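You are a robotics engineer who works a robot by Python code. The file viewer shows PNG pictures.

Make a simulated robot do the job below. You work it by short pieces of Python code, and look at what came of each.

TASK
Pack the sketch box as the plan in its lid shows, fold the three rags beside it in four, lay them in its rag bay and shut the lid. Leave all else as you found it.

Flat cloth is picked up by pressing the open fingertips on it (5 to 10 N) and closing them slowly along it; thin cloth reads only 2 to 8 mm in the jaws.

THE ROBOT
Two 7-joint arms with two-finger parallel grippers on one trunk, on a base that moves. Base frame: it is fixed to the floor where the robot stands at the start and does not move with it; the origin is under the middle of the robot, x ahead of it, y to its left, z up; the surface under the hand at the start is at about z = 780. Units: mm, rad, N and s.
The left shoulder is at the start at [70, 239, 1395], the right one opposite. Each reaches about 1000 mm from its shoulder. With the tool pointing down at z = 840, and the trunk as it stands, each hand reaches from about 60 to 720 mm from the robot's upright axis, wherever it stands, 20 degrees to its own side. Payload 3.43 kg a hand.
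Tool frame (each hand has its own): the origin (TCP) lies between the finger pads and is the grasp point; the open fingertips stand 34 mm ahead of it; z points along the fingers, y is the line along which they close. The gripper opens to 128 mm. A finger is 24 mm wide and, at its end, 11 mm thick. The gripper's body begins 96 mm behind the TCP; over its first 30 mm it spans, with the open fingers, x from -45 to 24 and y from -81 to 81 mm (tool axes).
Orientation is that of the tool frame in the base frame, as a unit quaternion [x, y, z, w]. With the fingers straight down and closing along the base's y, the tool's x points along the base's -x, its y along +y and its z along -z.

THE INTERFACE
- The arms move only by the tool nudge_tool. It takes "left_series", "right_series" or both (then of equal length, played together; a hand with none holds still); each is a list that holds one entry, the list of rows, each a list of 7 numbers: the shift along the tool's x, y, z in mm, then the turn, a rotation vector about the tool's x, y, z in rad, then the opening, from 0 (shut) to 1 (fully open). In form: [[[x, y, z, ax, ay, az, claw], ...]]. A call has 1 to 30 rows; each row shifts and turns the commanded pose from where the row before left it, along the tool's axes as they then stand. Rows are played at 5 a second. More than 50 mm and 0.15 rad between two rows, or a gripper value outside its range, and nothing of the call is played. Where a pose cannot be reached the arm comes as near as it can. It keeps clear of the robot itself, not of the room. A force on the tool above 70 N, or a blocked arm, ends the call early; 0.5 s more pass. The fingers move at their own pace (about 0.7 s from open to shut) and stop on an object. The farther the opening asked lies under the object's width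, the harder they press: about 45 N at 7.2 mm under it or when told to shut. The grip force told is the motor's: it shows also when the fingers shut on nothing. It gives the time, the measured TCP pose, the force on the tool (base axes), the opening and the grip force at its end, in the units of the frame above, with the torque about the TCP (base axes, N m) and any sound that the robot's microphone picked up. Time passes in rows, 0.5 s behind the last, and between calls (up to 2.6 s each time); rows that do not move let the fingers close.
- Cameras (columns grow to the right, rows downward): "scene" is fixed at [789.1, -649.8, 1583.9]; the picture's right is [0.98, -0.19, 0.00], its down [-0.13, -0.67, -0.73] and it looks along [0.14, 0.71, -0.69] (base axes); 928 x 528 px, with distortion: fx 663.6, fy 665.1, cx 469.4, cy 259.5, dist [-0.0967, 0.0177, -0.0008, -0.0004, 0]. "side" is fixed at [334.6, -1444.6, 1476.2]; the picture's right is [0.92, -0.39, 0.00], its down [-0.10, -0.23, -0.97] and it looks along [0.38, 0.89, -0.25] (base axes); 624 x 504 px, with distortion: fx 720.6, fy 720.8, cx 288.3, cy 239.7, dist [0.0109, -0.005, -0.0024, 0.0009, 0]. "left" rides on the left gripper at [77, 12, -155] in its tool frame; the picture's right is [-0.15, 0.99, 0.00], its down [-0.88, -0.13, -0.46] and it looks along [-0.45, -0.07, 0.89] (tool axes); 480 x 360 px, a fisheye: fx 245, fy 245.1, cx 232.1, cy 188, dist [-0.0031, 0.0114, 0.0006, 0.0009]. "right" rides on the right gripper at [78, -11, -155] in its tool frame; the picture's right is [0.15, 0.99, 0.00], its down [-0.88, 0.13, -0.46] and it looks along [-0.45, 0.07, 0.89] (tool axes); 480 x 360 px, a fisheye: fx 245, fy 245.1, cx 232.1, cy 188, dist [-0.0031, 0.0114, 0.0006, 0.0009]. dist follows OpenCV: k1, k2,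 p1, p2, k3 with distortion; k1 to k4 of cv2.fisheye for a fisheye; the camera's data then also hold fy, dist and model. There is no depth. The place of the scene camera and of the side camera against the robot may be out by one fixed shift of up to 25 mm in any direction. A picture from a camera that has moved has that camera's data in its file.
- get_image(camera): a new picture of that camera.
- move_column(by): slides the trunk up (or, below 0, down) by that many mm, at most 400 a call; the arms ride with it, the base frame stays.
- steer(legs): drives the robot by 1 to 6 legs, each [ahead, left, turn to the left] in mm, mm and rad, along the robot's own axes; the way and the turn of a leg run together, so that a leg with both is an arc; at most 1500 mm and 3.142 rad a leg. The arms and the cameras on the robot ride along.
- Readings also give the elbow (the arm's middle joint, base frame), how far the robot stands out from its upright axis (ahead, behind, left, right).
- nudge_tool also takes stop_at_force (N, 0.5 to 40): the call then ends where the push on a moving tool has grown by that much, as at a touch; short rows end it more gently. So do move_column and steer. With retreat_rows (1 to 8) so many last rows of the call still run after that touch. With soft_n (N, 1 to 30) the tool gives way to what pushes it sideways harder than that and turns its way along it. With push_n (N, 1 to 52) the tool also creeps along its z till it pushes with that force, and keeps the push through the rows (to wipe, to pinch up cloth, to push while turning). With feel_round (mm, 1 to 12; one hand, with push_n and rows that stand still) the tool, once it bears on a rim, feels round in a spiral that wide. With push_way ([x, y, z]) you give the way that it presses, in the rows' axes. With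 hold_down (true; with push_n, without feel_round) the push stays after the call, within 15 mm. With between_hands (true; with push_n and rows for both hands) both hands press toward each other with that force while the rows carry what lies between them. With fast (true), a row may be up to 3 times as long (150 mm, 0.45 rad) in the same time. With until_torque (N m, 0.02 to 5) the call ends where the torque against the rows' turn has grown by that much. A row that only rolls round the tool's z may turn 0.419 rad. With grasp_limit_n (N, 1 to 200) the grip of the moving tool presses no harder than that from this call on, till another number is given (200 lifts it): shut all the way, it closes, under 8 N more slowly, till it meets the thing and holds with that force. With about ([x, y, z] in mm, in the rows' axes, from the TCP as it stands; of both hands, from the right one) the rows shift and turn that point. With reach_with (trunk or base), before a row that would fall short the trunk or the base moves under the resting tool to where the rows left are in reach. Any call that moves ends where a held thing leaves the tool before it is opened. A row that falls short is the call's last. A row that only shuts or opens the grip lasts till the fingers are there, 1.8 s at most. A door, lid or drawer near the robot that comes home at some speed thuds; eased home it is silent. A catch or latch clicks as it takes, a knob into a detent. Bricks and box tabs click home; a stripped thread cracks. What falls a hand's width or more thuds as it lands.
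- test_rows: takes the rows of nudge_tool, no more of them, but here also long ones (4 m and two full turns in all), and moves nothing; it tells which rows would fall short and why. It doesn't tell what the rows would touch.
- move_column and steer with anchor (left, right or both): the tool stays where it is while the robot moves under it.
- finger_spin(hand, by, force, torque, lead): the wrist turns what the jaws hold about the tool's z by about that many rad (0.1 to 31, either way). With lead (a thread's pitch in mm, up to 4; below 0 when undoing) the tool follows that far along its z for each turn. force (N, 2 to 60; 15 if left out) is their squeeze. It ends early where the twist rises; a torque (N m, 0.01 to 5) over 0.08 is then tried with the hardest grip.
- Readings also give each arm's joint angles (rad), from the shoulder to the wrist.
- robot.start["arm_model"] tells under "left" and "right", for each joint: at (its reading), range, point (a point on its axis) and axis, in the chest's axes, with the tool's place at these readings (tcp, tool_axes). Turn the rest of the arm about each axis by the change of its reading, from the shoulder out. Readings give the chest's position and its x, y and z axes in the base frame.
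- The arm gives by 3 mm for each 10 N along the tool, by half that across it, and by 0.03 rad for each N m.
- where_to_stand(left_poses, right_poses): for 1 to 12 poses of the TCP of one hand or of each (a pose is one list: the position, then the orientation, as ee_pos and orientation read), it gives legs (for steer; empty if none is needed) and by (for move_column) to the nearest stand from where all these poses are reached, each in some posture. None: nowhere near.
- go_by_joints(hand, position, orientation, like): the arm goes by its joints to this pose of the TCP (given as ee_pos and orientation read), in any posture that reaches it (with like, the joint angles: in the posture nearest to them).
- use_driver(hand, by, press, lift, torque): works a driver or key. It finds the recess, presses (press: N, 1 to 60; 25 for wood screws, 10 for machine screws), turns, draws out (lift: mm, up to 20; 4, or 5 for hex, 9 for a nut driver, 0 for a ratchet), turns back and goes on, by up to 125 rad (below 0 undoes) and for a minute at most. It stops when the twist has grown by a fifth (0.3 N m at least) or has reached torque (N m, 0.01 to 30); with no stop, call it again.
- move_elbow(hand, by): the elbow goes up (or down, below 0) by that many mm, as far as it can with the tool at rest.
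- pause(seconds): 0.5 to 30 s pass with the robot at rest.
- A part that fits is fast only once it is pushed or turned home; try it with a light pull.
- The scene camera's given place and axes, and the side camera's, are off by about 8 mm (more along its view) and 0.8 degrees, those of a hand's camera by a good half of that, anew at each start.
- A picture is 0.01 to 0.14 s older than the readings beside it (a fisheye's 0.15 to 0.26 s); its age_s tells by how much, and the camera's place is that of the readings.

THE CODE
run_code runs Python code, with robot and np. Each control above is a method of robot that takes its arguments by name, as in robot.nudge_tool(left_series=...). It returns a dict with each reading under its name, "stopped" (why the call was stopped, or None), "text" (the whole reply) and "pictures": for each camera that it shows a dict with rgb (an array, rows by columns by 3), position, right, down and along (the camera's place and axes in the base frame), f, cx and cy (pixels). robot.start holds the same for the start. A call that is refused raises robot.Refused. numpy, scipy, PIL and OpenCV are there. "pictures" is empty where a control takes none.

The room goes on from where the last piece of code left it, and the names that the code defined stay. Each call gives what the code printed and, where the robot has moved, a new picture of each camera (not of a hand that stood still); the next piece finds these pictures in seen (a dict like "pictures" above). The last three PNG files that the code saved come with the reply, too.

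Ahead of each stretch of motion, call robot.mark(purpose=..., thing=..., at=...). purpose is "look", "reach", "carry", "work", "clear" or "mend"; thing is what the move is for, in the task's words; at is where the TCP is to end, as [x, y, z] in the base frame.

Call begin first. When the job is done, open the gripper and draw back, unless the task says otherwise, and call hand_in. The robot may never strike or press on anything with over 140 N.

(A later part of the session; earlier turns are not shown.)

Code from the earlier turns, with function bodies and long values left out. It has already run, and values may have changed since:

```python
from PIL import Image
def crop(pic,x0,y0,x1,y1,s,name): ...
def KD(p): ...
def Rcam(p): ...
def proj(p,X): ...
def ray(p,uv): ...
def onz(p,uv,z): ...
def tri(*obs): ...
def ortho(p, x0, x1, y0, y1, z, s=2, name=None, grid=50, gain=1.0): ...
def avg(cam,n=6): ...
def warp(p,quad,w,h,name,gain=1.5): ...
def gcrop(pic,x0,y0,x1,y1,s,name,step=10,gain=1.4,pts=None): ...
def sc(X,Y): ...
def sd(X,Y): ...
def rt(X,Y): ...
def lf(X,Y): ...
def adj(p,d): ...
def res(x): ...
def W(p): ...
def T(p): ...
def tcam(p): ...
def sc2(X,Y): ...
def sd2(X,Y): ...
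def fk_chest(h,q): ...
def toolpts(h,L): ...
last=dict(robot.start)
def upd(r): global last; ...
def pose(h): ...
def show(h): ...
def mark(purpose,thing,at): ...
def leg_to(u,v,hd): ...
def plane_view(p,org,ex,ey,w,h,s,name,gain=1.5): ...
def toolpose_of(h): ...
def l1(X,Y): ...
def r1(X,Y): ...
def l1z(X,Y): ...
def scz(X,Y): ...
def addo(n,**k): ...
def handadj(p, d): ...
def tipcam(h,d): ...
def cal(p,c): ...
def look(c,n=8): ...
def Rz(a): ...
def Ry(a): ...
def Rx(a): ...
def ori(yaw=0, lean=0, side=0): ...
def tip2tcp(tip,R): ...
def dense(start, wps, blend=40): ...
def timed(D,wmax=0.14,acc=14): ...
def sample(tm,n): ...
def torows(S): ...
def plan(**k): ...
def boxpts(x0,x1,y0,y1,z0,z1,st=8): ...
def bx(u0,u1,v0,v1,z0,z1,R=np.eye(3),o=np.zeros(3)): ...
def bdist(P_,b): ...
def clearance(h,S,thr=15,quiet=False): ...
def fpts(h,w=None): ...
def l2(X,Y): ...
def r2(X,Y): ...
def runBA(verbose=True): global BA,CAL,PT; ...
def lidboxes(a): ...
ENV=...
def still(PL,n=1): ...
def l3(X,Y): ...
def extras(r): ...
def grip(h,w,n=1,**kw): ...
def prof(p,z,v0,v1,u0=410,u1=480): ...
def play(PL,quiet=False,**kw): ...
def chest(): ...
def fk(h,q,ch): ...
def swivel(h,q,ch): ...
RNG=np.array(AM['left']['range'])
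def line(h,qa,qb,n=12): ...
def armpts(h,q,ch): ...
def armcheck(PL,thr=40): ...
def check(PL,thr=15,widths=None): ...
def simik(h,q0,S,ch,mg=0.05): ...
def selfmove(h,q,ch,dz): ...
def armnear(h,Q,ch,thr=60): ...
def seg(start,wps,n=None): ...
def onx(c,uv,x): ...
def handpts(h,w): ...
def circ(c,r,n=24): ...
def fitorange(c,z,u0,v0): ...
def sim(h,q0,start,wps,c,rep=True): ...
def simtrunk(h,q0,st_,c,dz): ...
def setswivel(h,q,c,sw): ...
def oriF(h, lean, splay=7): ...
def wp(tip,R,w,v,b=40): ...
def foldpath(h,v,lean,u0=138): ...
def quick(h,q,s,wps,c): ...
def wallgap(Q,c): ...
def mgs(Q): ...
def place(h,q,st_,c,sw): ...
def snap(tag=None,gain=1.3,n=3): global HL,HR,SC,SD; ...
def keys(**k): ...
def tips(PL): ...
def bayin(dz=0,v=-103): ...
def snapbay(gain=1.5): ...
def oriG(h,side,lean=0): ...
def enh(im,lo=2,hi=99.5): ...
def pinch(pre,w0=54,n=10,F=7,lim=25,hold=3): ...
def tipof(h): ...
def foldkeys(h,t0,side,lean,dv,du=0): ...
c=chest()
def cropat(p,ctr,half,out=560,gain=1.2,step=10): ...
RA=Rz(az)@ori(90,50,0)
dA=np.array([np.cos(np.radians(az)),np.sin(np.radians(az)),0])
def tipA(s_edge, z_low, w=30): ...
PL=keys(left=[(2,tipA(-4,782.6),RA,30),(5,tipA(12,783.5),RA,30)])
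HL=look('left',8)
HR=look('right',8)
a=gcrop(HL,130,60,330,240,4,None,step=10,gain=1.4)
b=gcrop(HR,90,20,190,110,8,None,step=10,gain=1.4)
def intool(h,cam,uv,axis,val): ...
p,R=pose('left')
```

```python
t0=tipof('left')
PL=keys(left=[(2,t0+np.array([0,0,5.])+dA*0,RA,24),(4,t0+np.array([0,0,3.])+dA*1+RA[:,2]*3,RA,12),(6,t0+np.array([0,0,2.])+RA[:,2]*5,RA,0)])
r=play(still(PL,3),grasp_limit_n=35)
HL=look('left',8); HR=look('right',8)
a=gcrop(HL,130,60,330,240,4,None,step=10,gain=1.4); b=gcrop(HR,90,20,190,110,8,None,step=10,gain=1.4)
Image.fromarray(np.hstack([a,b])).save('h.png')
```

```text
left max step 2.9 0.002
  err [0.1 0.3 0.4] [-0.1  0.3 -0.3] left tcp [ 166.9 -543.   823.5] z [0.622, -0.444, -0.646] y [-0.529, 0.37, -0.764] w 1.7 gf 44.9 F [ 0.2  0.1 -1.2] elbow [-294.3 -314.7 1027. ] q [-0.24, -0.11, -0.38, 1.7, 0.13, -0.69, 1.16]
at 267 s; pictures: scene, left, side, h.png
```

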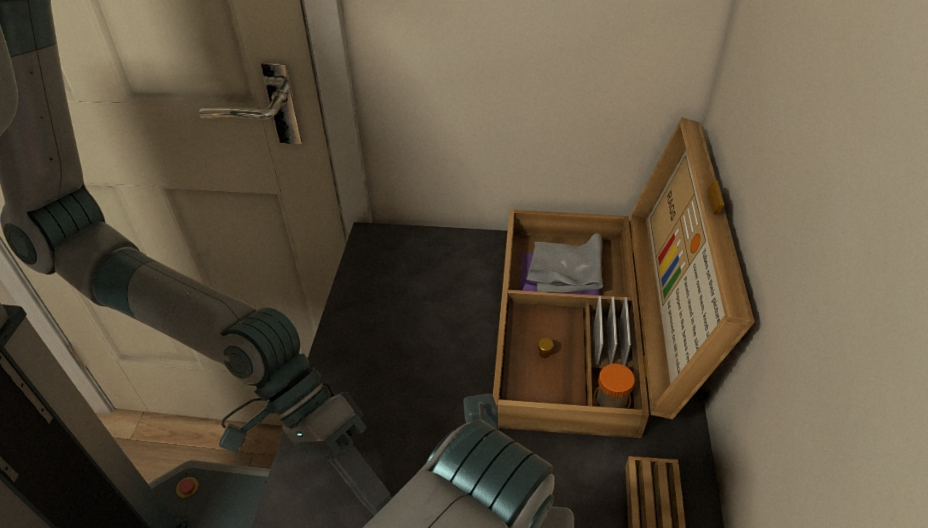

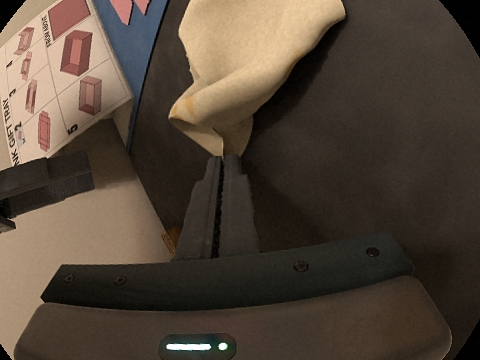

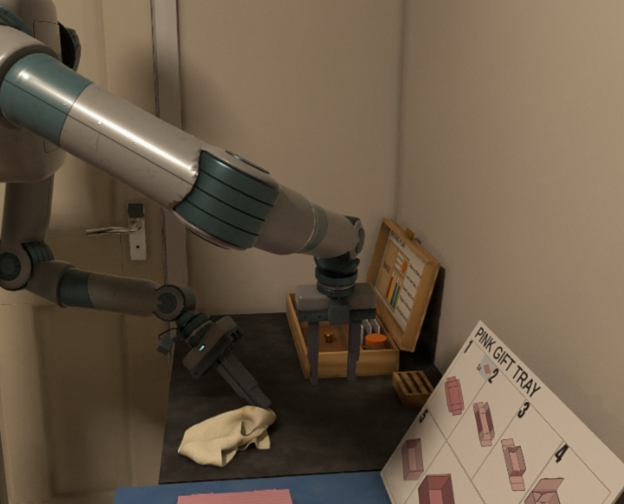

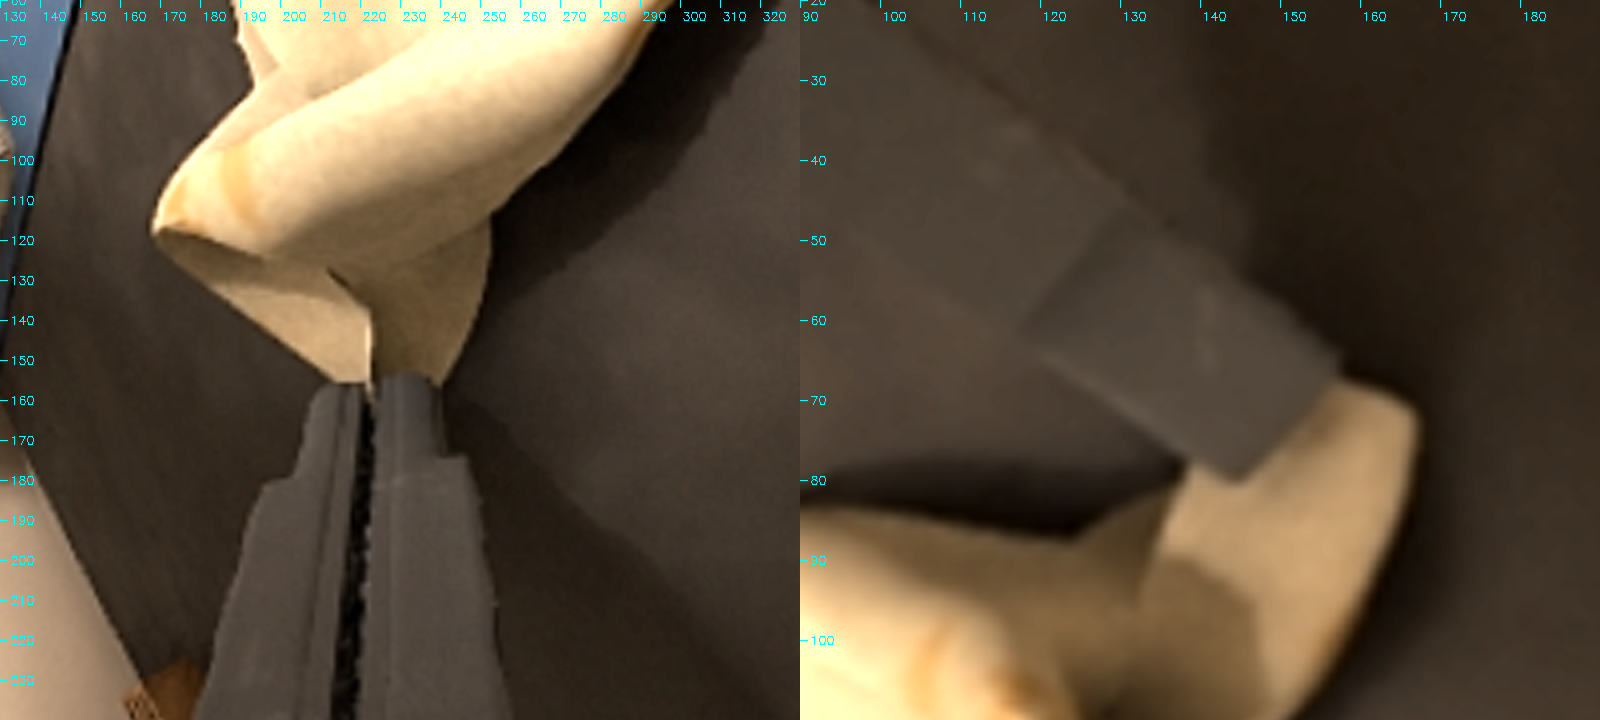

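```python
ENV.pop('rag',None)
PL=keys(left=[(4,[178,-552,850],Rz(-33)@ori(90,48),0),(11,[160,-500,1010],Rz(-22)@ori(90,44),0),(18,[165,-400,1130],Rz(-10)@ori(90,45),0)]); Q=check(PL); print(wallgap(Q['left'],c))
mark('work','beige rag (spread it)',tip2tcp([165,-400,1130],Rz(-10)@ori(90,45)))
r=play(still(PL,3))
SC=look('scene',4); SD=look('side',6); HL=look('left',3); HR=look('right',3)
gcrop(SD,170,170,330,420,4,'d.png',step=10,gain=1.3); gcrop(SC,250,130,520,480,3,'s.png',step=20,gain=1.3)
```

```text
left max step 29.0 0.04
left 18 rows; near: {('fing', 'table'): (13.1, 0.0)}
  left arm near {} limit margins [0.8, -0.01, 2.18, -0.16, 2.49, 0.17, 1.73] end q [-0.09, -0.41, -0.28, 2.67, -0.37, -1.83, 1.22] elbow [-224.1 -436.7 1056.7]
  between arms (111, 5)
left hand would fall short: row 14, 15, 16, 17, 18 (row 14: joint 4 at its end (1 is at the shoulder); short by 14.0 mm and 0.017 rad; the last pose is in reach with the trunk moved by -350.0 mm; with reach_with the robot looks for a place from which the rows are in reach)
211
STOP: None ['left hand out of reach, approached as far as the arm can: row 14 (row 14: joint 4 at its end (1 is at the shoulder); short by 14.0 mm and 0.017 rad)']
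  err [ -3.6 -59.3 -63.6] [ 0.5  0.5 -6.7] left tcp [ 137.7 -455.1 1090.4] z [0.672, -0.197, -0.714] y [-0.683, 0.209, -0.7] w 1.7 gf 45.7 F [ 0.5 -0.6 -1.8] elbow [-251.6 -324.6 1024. ] q [-0.14, -0.12, -0.54, 2.52, -0.3, -1.66, 1.58]
at 272 s; pictures: scene, left, side, d.png, s.png
```

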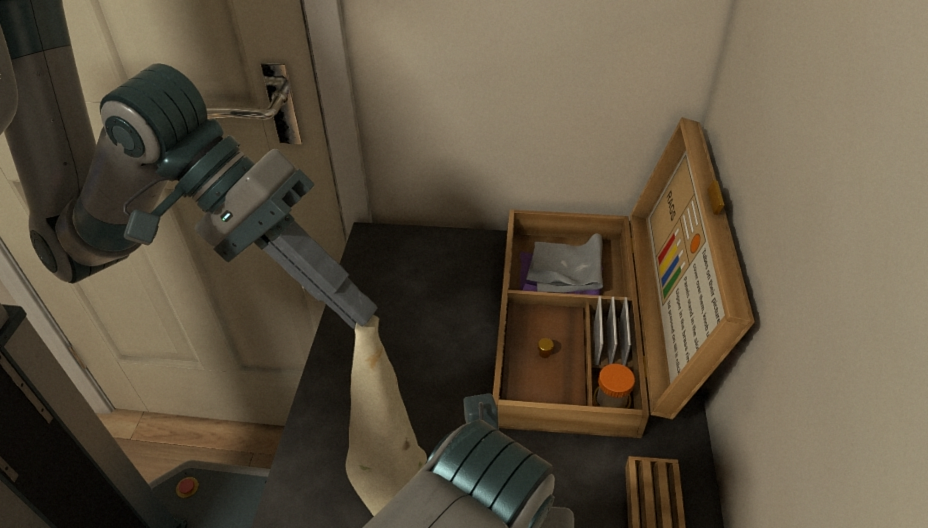

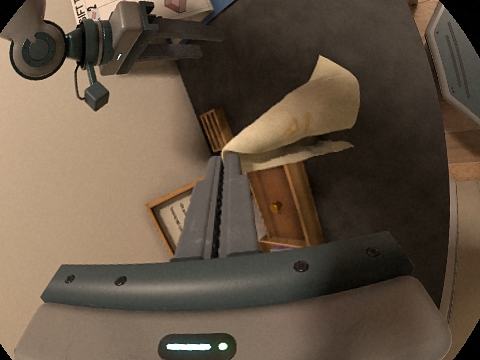

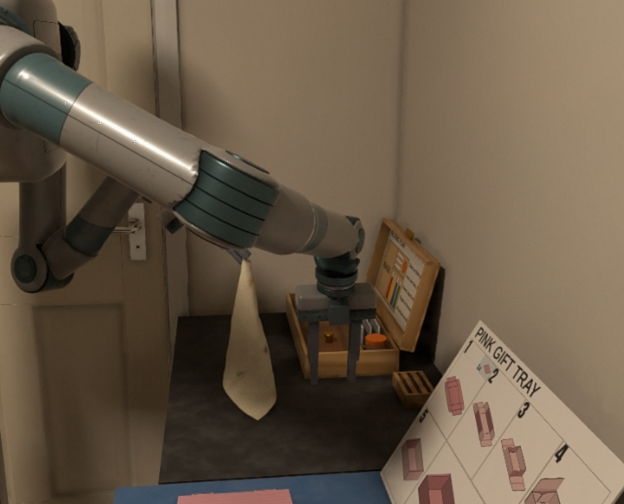

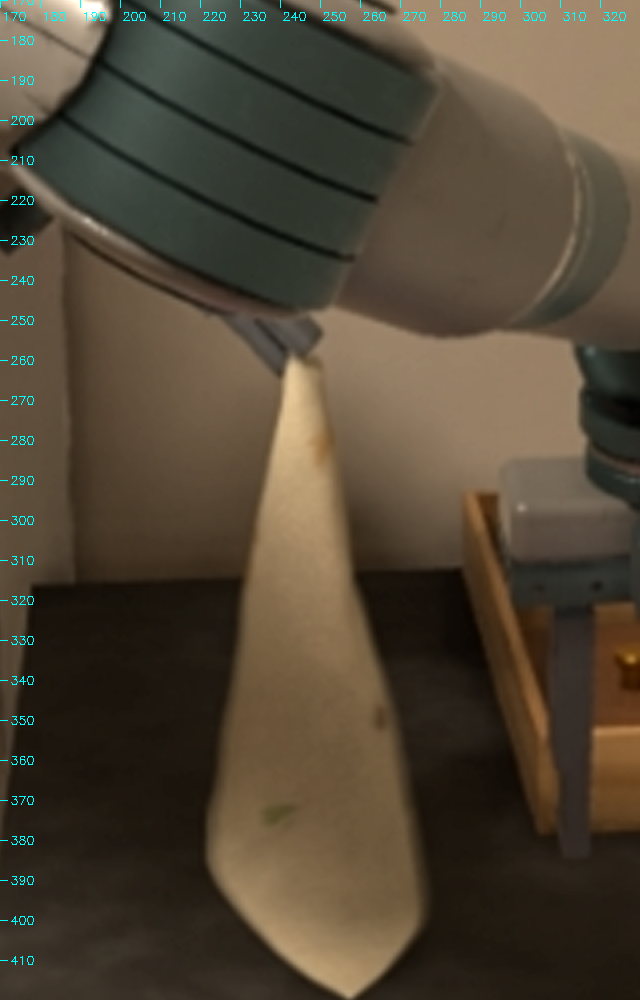

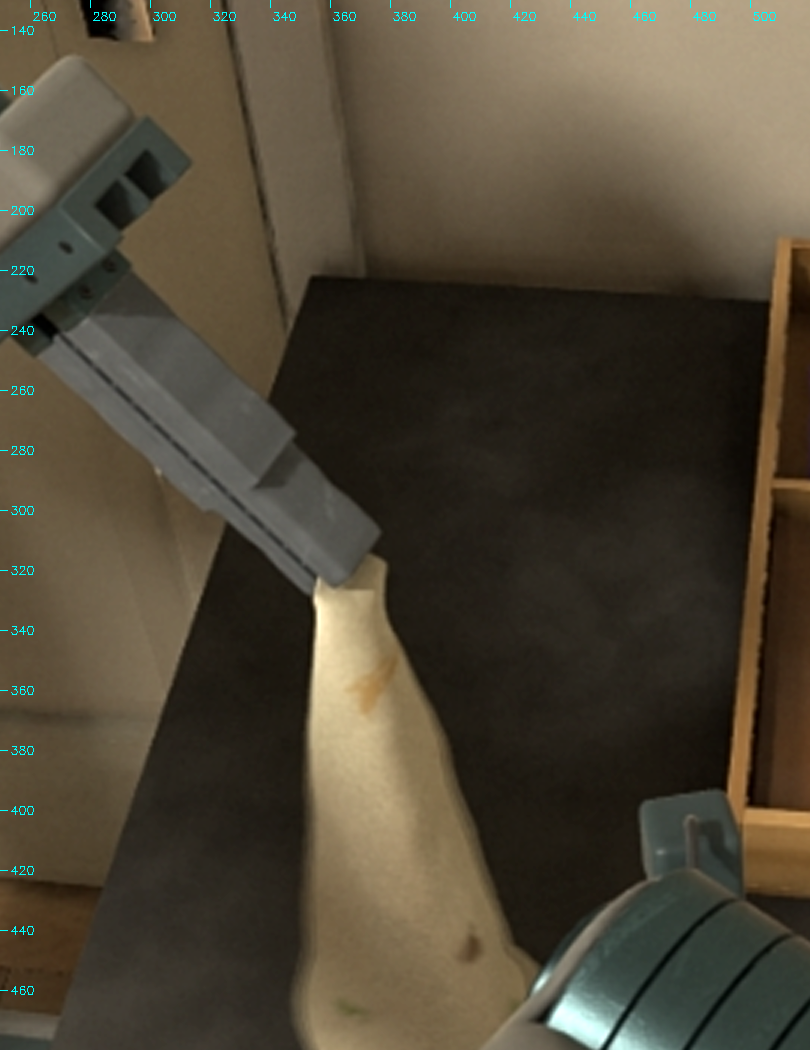

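```python
print(tipof('left'))
HL=look('left',8); HR=look('right',8); SC=look('scene',6)
gcrop(HL,200,30,380,200,6,'h.png',step=10,gain=1.5); gcrop(HR,0,0,300,200,4,'r.png',step=10,gain=1.5); gcrop(SC,330,300,460,528,4.5,'s.png',step=10,gain=1.4)
```

```text
[ 160.5 -461.8 1066.1]
at 273 s; pictures: h.png, r.png, s.png
```

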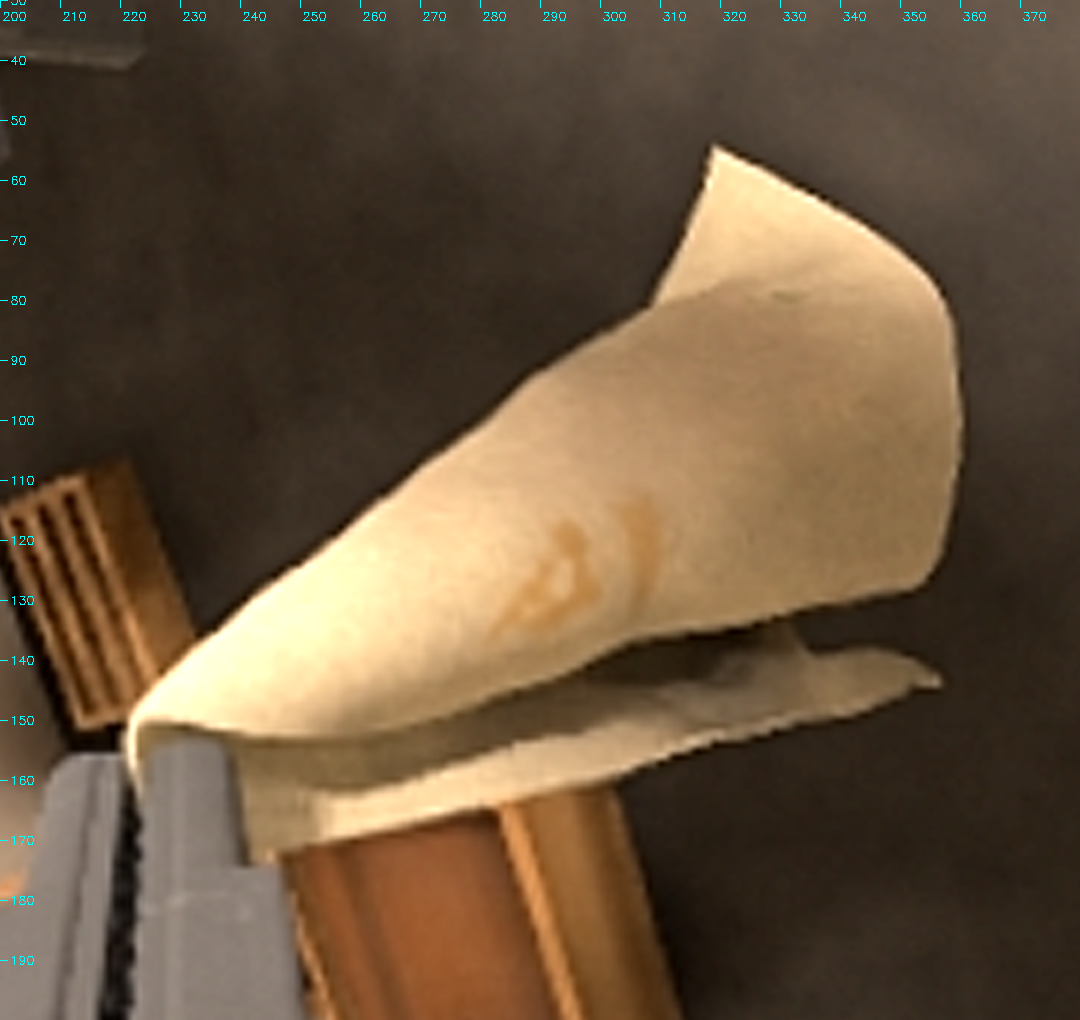

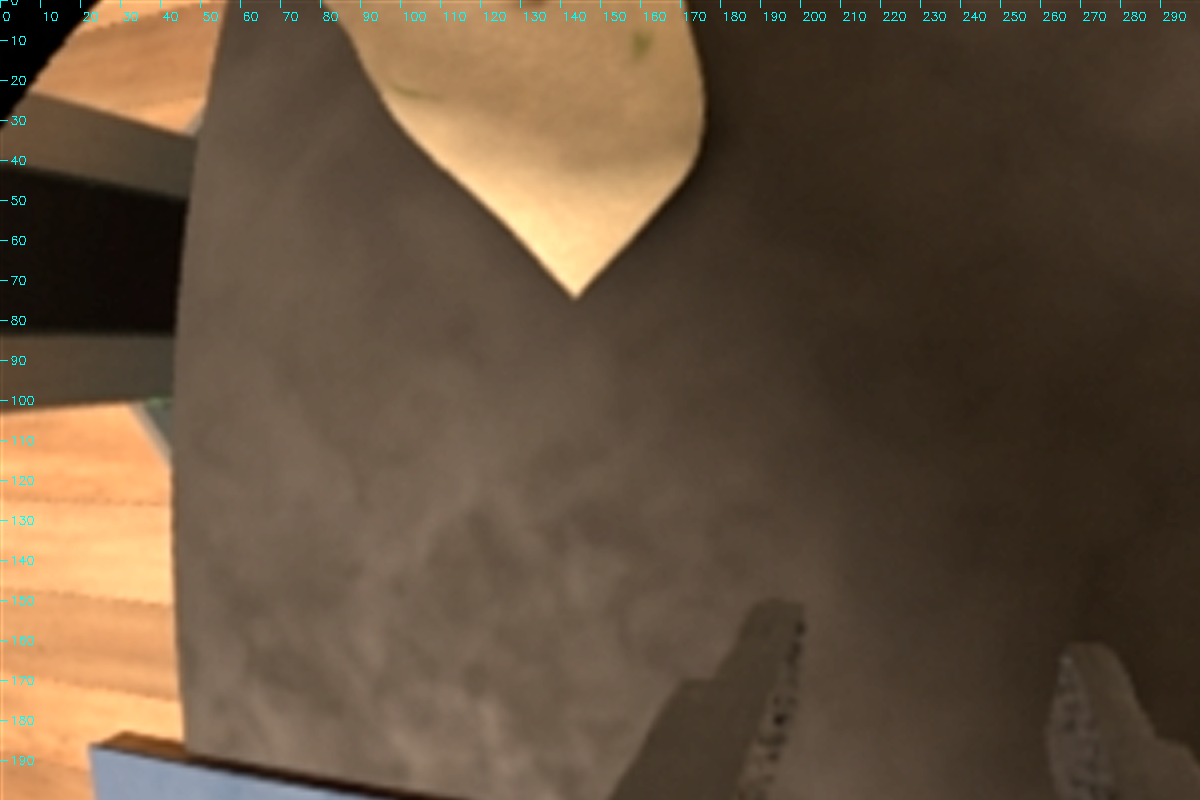

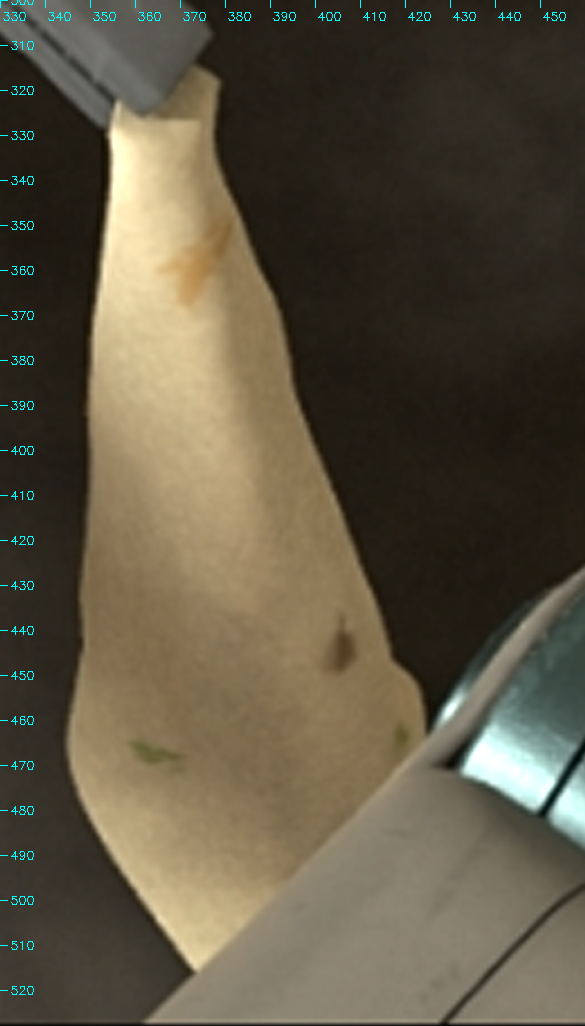

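```python
SD=look('side',8)
ap=tipof('left')-10*pose('left')[1][:,2]
def atdist(cam,uv,c0,r):
    d=ray(cam,uv)[0]; o=cam['position']-c0; b=d@o; disc=b*b-(o@o-r*r); return cam['position']+d*(-b+np.sqrt(disc))
print('W',tri((HL,(319,54)),(HR,(144,74.5)),(SD,(257.5,419.5))))
for r_ in (215,225,232): print('Z',r_,atdist(HL,(357,144),ap,r_),'Y?',atdist(HL,(354,127),ap,r_))
for uv,r_ in [((340,66),300),((356,77),275),((360,100),245),((357,122),232)]: 
    X=atdist(HL,uv,ap,r_); print(uv,X,proj(SD,X),proj(SC,X))
Z=atdist(HL,(357,144),ap,225); Y=atdist(HL,(354,127),ap,228); print(proj(SD,Z),proj(SD,Y),proj(SC,Z),proj(SC,Y))
print('green',tri((HL,(331,79.5)),(SD,(239,373.5)),(SC,(364,467)),(HR,(104,23))))
print('brown',tri((SD,(265,349.5)),(SC,(405.5,445))))
print(HL['position'],ap)
```

```text
W (array([ 175.2, -560.1,  781.5]), [array([ 0.5, -0.3]), array([-0.2, -0.1]), array([ 0.7, -0.2])])
Z 215 [ 126.7 -413.3  865.1] Y? [ 126.2 -436.7  861.3]
Z 225 [ 130.6 -410.7  854.9] Y? [ 130.1 -434.9  850.9]
Z 232 [ 133.4 -408.9  847.8] Y? [ 132.9 -433.7  843.7]
(340, 66) [ 147.5 -528.4  781.3] [[242.6 412. ]] [[372.9 510.3]]
(356, 77) [ 119.9 -502.9  803.8] [[227.5 395.7]] [[352.9 480.4]]
(360, 100) [ 116.2 -468.9  831.3] [[224.9 375. ]] [[353.  444.4]]
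(357, 122) [ 126.1 -440.1  843.8] [[229.5 362.7]] [[364.4 419.7]]
[[231.3 351.5]] [[232.  359.5]] [[371.7 395.4]] [[369.  414.4]]
green (array([ 142.7, -508.8,  851.2]), [array([-0.1, -0.3]), array([-0.1,  0.4]), array([1.2, 0.6]), array([-1.3, -1.1])])
brown (array([ 193.2, -499.4,  894.8]), [array([-0.3, -0.1]), array([0.4, 0.2])])
[   2.1 -493.7 1187.6] [ 153.8 -459.9 1073.3]
at 273 s; pictures: none, as the robot has not moved
```

```python
c=chest()
def tryL(tip,az,yaw,lean,n=16):
    PL=keys(left=[(n,tip,Rz(az)@ori(yaw,lean),0)]); Q=simik('left',last['left_joint angles'],PL['left'],c)
    f=fk('left',Q[-1],c)
    print(tip,az,yaw,lean,'q',np.round(Q[-1],2).tolist(),'mg',np.round(np.minimum(Q-RNG[:,0],RNG[:,1]-Q).min(0),2).tolist(),'elbow',f[2][3].round(),'wrist',f[2][5].round(),'wall',wallgap(Q,c))
    print('   ',robot.test_rows(left_series=[torows(PL['left'])])['text'][:200])
    return PL,Q
print(RNG.T)
for a_ in [([205,-330,1115],70,95,45),([205,-330,1115],45,120,45),([205,-330,1115],30,135,45),([300,-500,1115],30,135,40),([300,-500,1115],45,120,40),([280,-480,1115],10,155,40)]:
    tryL(*a_)
```

```text
[[-1.2 -0.4 -2.6  0.  -2.9 -2.  -3. ]
 [ 3.   2.6  2.6  2.5  2.9  2.   3. ]]
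left max step 12.0 0.147
[205, -330, 1115] 70 95 45 q [0.22, -0.44, -0.41, 2.05, -1.33, -2.03, 2.5] mg [0.98, -0.04, 1.97, -0.0, 1.53, -0.02, 0.5] elbow [-109. -449. 1080.] wrist [ 134. -509. 1308.] wall 219
    left hand would fall short: row 9, 10, 11, 12, 13, 14, 15 (row 9: the arm would meet the robot's body; short by 11.0 mm and 0.14 rad; another posture of the arm reaches the last pose; with reach_with 
left max step 12.0 0.139
[205, -330, 1115] 45 120 45 q [0.1, -0.35, -0.47, 2.3, -1.1, -1.89, 2.63] mg [0.93, 0.05, 2.03, -0.0, 1.77, 0.11, 0.38] elbow [-155. -417. 1055.] wrist [  64. -464. 1308.] wall 219
    left hand would fall short: row 12, 13, 14, 15 (row 12: the arm would meet the robot's body; short by 5.0 mm and 0.052 rad; another posture of the arm reaches the last pose; with reach_with the robot 
left max step 12.2 0.138
[205, -330, 1115] 30 135 45 q [0.02, -0.35, -0.4, 2.43, -0.9, -1.78, 2.64] mg [0.92, 0.01, 2.03, -0.01, 1.96, 0.23, 0.36] elbow [-185. -416. 1050.] wrist [  34. -425. 1308.] wall 219
    left hand would fall short: row 5 (row 5: joint 4 at its end (1 is at the shoulder); short by 11.0 mm and 0.105 rad; another posture of the arm reaches the last pose; with reach_with the robot looks f
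left max step 15.3 0.139
[300, -500, 1115] 30 135 40 q [0.36, -0.41, -0.6, 1.88, -0.83, -1.96, 3.07] mg [1.01, -0.01, 1.91, -0.0, 2.03, 0.05, -0.06] elbow [ -61. -443. 1096.] wrist [ 144. -586. 1323.] wall 219
    left hand would fall short: row 10, 11, 12, 13, 14, 15 (row 10: the arm would meet the robot's body; short by 5.0 mm and 0.035 rad; another posture of the arm reaches the last pose; with reach_with th
left max step 15.8 0.14
[300, -500, 1115] 45 120 40 q [0.45, -0.43, -0.61, 1.72, -0.9, -2.07, 3.06] mg [1.01, -0.04, 1.87, -0.0, 1.92, -0.06, -0.05] elbow [ -34. -453. 1115.] wrist [ 172. -622. 1324.] wall 219
    left hand would fall short: row 9, 10, 11, 12, 13, 14, 15 (row 9: the arm would meet the robot's body; short by 10.0 mm and 0.087 rad; another posture of the arm reaches the last pose; with reach_with
left max step 12.6 0.141
[280, -480, 1115] 10 155 40 q [0.23, -0.37, -0.52, 2.14, -0.67, -1.85, 3.01] mg [1.01, 0.03, 2.03, -0.0, 2.2, 0.15, -0.0] elbow [-106. -428. 1071.] wrist [ 103. -509. 1323.] wall 219
    left hand would fall short: row 12, 13, 14, 15 (row 12: the arm would meet the robot's body; short by 7.0 mm and 0.087 rad; another posture of the arm reaches the last pose; with reach_with the robot
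at 273 s; pictures: scene, side
```

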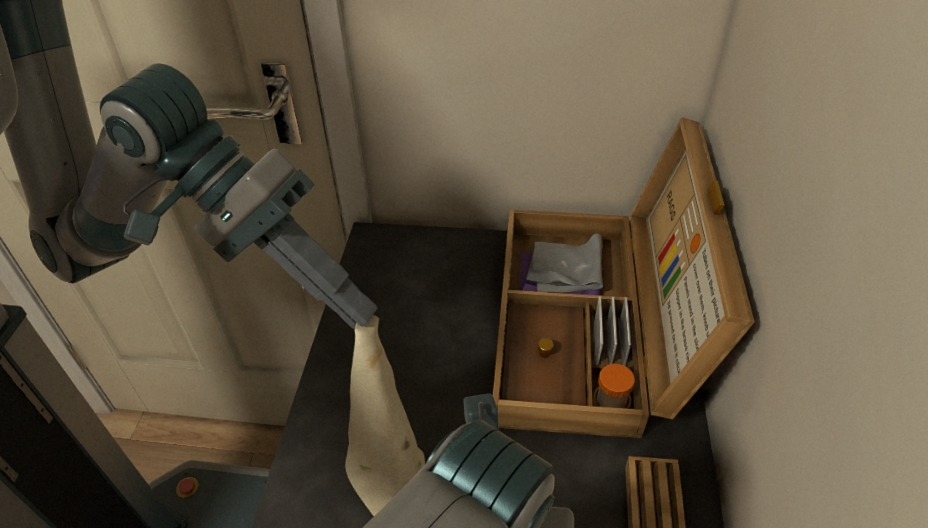

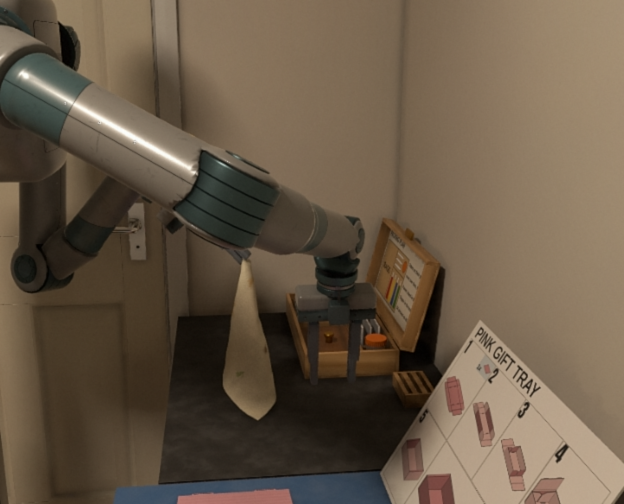

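```python
import io,contextlib
def quiet(f,*a,**k):
    with contextlib.redirect_stdout(io.StringIO()): return f(*a,**k)
res=[]
for tip in ([210,-130,1110],[210,-200,1110],[210,-270,1110],[170,-130,1110],[170,-200,1110]):
  for az,yaw in ((70,90),(55,105),(40,120)):
    for lean in (45,58,70):
        mid=np.array([215,0.5*(-462+tip[1]),1090])
        PL=quiet(keys,left=[(9,mid,Rz(0.4*az-10)@ori(0.5*(90+yaw),0.5*(44+lean)),0),(20,tip,Rz(az)@ori(yaw,lean),0)]); Q=simik('left',last['left_joint angles'],PL['left'],c)
        mg=np.minimum(Q-RNG[:,0],RNG[:,1]-Q)[3:].min(0); f=fk('left',Q[-1],c)
        res.append((mg.min(),tip,az,yaw,lean,np.round(Q[-1],2).tolist(),f[2][3].round(),wallgap(Q,c),PL))
res.sort(key=lambda a:-a[0])
for r_ in res[:12]:
    print(round(r_[0],2),*r_[1:8],robot.test_rows(left_series=[torows(r_[8]['left'])])['text'][:130])
```

```text
0.01 [210, -270, 1110] 70 90 70 [0.06, -0.35, -0.42, 1.95, -1.58, -1.69, 2.59] [-169. -416. 1052.] 219 every row is in reach
0.01 [210, -270, 1110] 70 90 58 [0.14, -0.35, -0.39, 2.05, -1.41, -1.84, 2.46] [-139. -415. 1057.] 219 left hand would fall short: row 17, 18, 19 (row 17: the arm would meet the robot's body; short by 7.0 mm and 0.087 rad; another po
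0.01 [210, -270, 1110] 55 105 45 [0.14, -0.35, -0.31, 2.28, -1.12, -1.88, 2.39] [-136. -413. 1056.] 219 left hand would fall short: row 16, 17, 18, 19 (row 16: the arm would meet the robot's body; short by 8.0 mm and 0.087 rad; anothe
0.0 [210, -270, 1110] 55 105 58 [0.0, -0.35, -0.39, 2.22, -1.28, -1.62, 2.54] [-192. -415. 1049.] 219 every row is in reach
0.0 [210, -270, 1110] 55 105 70 [-0.11, -0.35, -0.41, 2.14, -1.46, -1.41, 2.71] [-234. -416. 1048.] 219 every row is in reach
0.0 [210, -270, 1110] 40 120 45 [0.06, -0.35, -0.26, 2.41, -0.93, -1.77, 2.42] [-166. -411. 1050.] 219 every row is in reach
0.0 [210, -270, 1110] 40 120 58 [-0.12, -0.35, -0.34, 2.38, -1.06, -1.43, 2.56] [-238. -414. 1047.] 219 every row is in reach
0.0 [210, -200, 1110] 70 90 45 [0.23, -0.35, -0.12, 2.22, -1.19, -1.88, 2.2] [ -99. -407. 1064.] 219 left hand would fall short: row 15, 16, 17, 18, 19 (row 15: the arm would meet the robot's body; short by 6.0 mm and 0.052 rad; an
0.0 [170, -200, 1110] 70 90 45 [0.15, -0.35, -0.16, 2.32, -1.22, -1.9, 2.17] [-130. -409. 1056.] 219 left hand would fall short: row 15, 16, 17, 18, 19 (row 15: the arm would meet the robot's body; short by 13.0 mm and 0.105 rad; a
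0.0 [210, -270, 1110] 70 90 45 [0.23, -0.35, -0.31, 2.13, -1.25, -2.01, 2.34] [-100. -413. 1066.] 219 left hand would fall short: row 13, 14, 15, 16, 17, 18, 19 (row 13: the arm would meet the robot's body; short by 10.0 mm and 0.10
-0.0 [210, -200, 1110] 70 90 70 [0.02, -0.35, -0.25, 2.06, -1.51, -1.52, 2.51] [-181. -411. 1048.] 219 every row is in reach
-0.0 [170, -200, 1110] 70 90 70 [-0.07, -0.35, -0.29, 2.16, -1.54, -1.52, 2.5] [-220. -412. 1047.] 219 every row is in reach
at 273 s; pictures: scene, side
```

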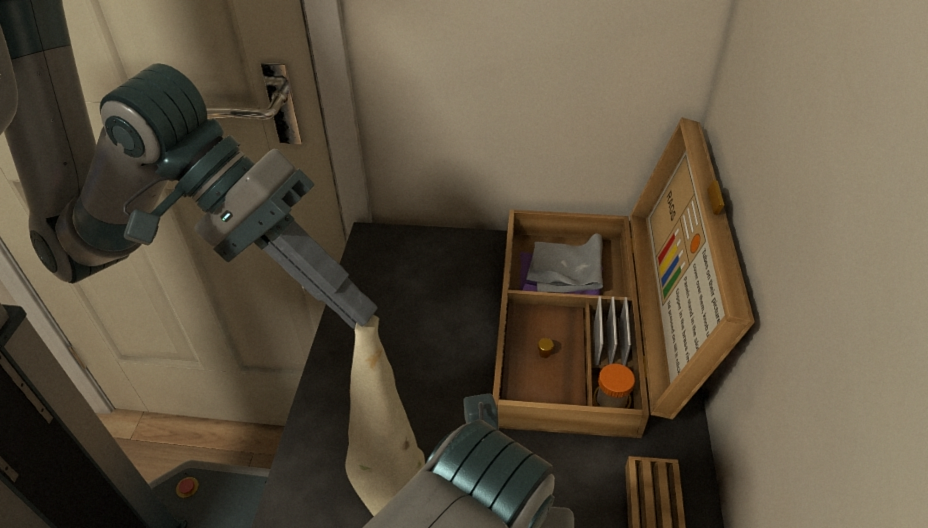

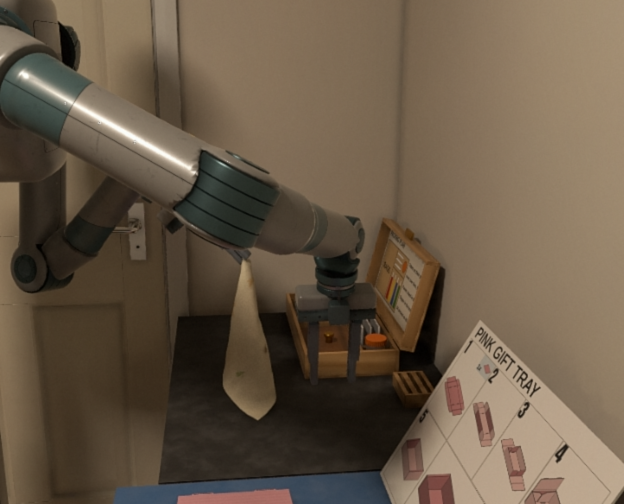

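```python
RLh=Rz(60)@ori(100,62)
def oriZ(azim,tilt): # right hand: fingers point toward azimuth azim, tilted from the vertical by tilt; camera on top
    return Rz(azim-90)@oriG('right',tilt)
PL=keys(left=[(9,[205,-350,1098],Rz(14)@ori(95,54),0),(20,[197,-210,1112],RLh,0)],
        right=[(6,[270,-620,900],oriZ(88,16),50),(20,[150,-440,915],oriZ(82,55),34)])
Q=check(PL); print(wallgap(Q['left'],c))
S=seg(PL['right'][-1],[(tip2tcp([152,-215,903],oriZ(78,65)),oriZ(78,65),26,20)]); Q2=simik('right',Q['right'][-1],S,c)
print(np.round(Q2[-1],2),np.minimum(Q2-RNG[:,0],RNG[:,1]-Q2).min(0).round(2),fk('right',Q2[-1],c)[2][3])
```

```text
left max step 16.4 0.104
right max step 20.2 0.067
left 20 rows; near: {}
right 20 rows; near: {}
  left arm near {} limit margins [0.96, 0.05, 2.03, -0.01, 1.56, 0.35, 0.54] end q [-0.03, -0.35, -0.27, 2.26, -1.31, -1.51, 2.46] elbow [-204.5 -411.6 1046.8]
  right arm near {} limit margins [1.82, 0.98, 0.9, 0.63, 0.72, 0.88, 2.48] end q [0.67, 0.64, -1.48, 1.88, -2.14, 0.43, -0.32] elbow [   5.1 -964.6 1164. ]
  between arms (116, 14)
every row is in reach
219
[ 0.5  0.1 -1.4  1.5 -2.4  0.4 -0.2] [1.6 0.6 1.1 0.6 0.4 1.6 2.7] [ -14.7 -768.2 1072.4]
at 273 s; pictures: scene, side
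```

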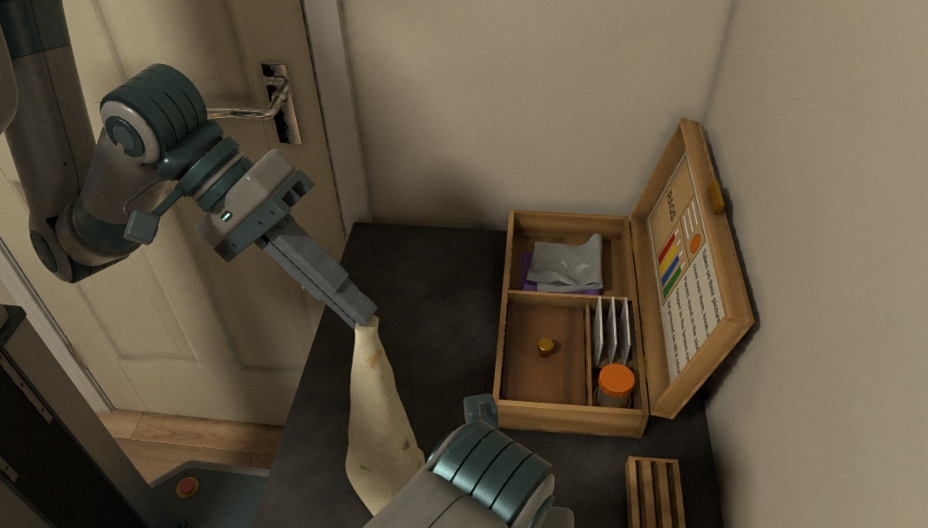

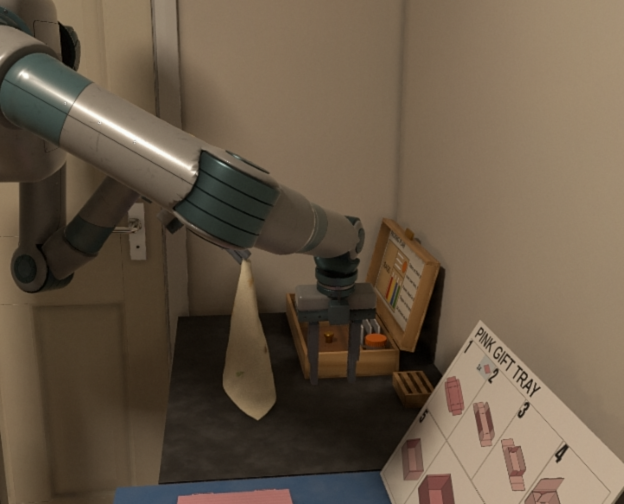

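```python
def reachable(PL):
    t=robot.test_rows(**{h+'_series':[torows(S)] for h,S in PL.items()})['text']
    return t.startswith('every row is in reach')
PL=keys(left=[(9,[200,-350,1094],Rz(14)@ori(95,54),0),(20,[195,-210,1112],RLh,0)],
        right=[(6,[275,-625,900],oriZ(88,16),50),(20,[150,-420,915],oriZ(82,55),34)])
print(reachable(PL))
if reachable(PL):
    mark('work','beige rag (spread it)',tip2tcp([195,-210,1112],RLh))
    r=play(still(PL,5))
    SC=look('scene',4); SD=look('side',6); HL=look('left',4); HR=look('right',4)
    gcrop(SD,170,170,330,420,4,'d.png',step=10,gain=1.3); gcrop(SC,300,100,560,400,3.4,'s.png',step=20,gain=1.3)
    a=gcrop(HL,120,0,440,260,2.6,None,step=20,gain=1.4); b=gcrop(HR,80,0,400,260,2.6,None,step=20,gain=1.4); Image.fromarray(np.hstack([a,b])).save('h.png')
```

```text
left max step 15.9 0.104
right max step 22.9 0.067
True
  err [ 0.4  0.7 -0.1] [ 0.  -0.1 -0.1] left tcp [ 180.4 -235.3 1127.9] z [0.443, 0.764, -0.468] y [-0.079, -0.487, -0.87] w 1.7 gf 45.5 F [ 1.7 -0.9 -1.8] elbow [-171.8 -322.2 1025. ] q [0.04, -0.12, -0.43, 2.26, -1.23, -1.79, 2.54]
  err [ 1.   1.1 -0.4] [-0.2 -0.1 -0.2] right tcp [ 147.2 -446.5  934.1] z [0.117, 0.809, -0.576] y [0.99, -0.142, 0.002] w 35.3 gf 0.0 F [-0.4 -1.4  0.1] elbow [   8.7 -946.7 1152. ] q [0.65, 0.59, -1.46, 1.87, -2.19, 0.46, -0.28]
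at 279 s; pictures: scene, right, left, side, d.png, s.png, h.png
```

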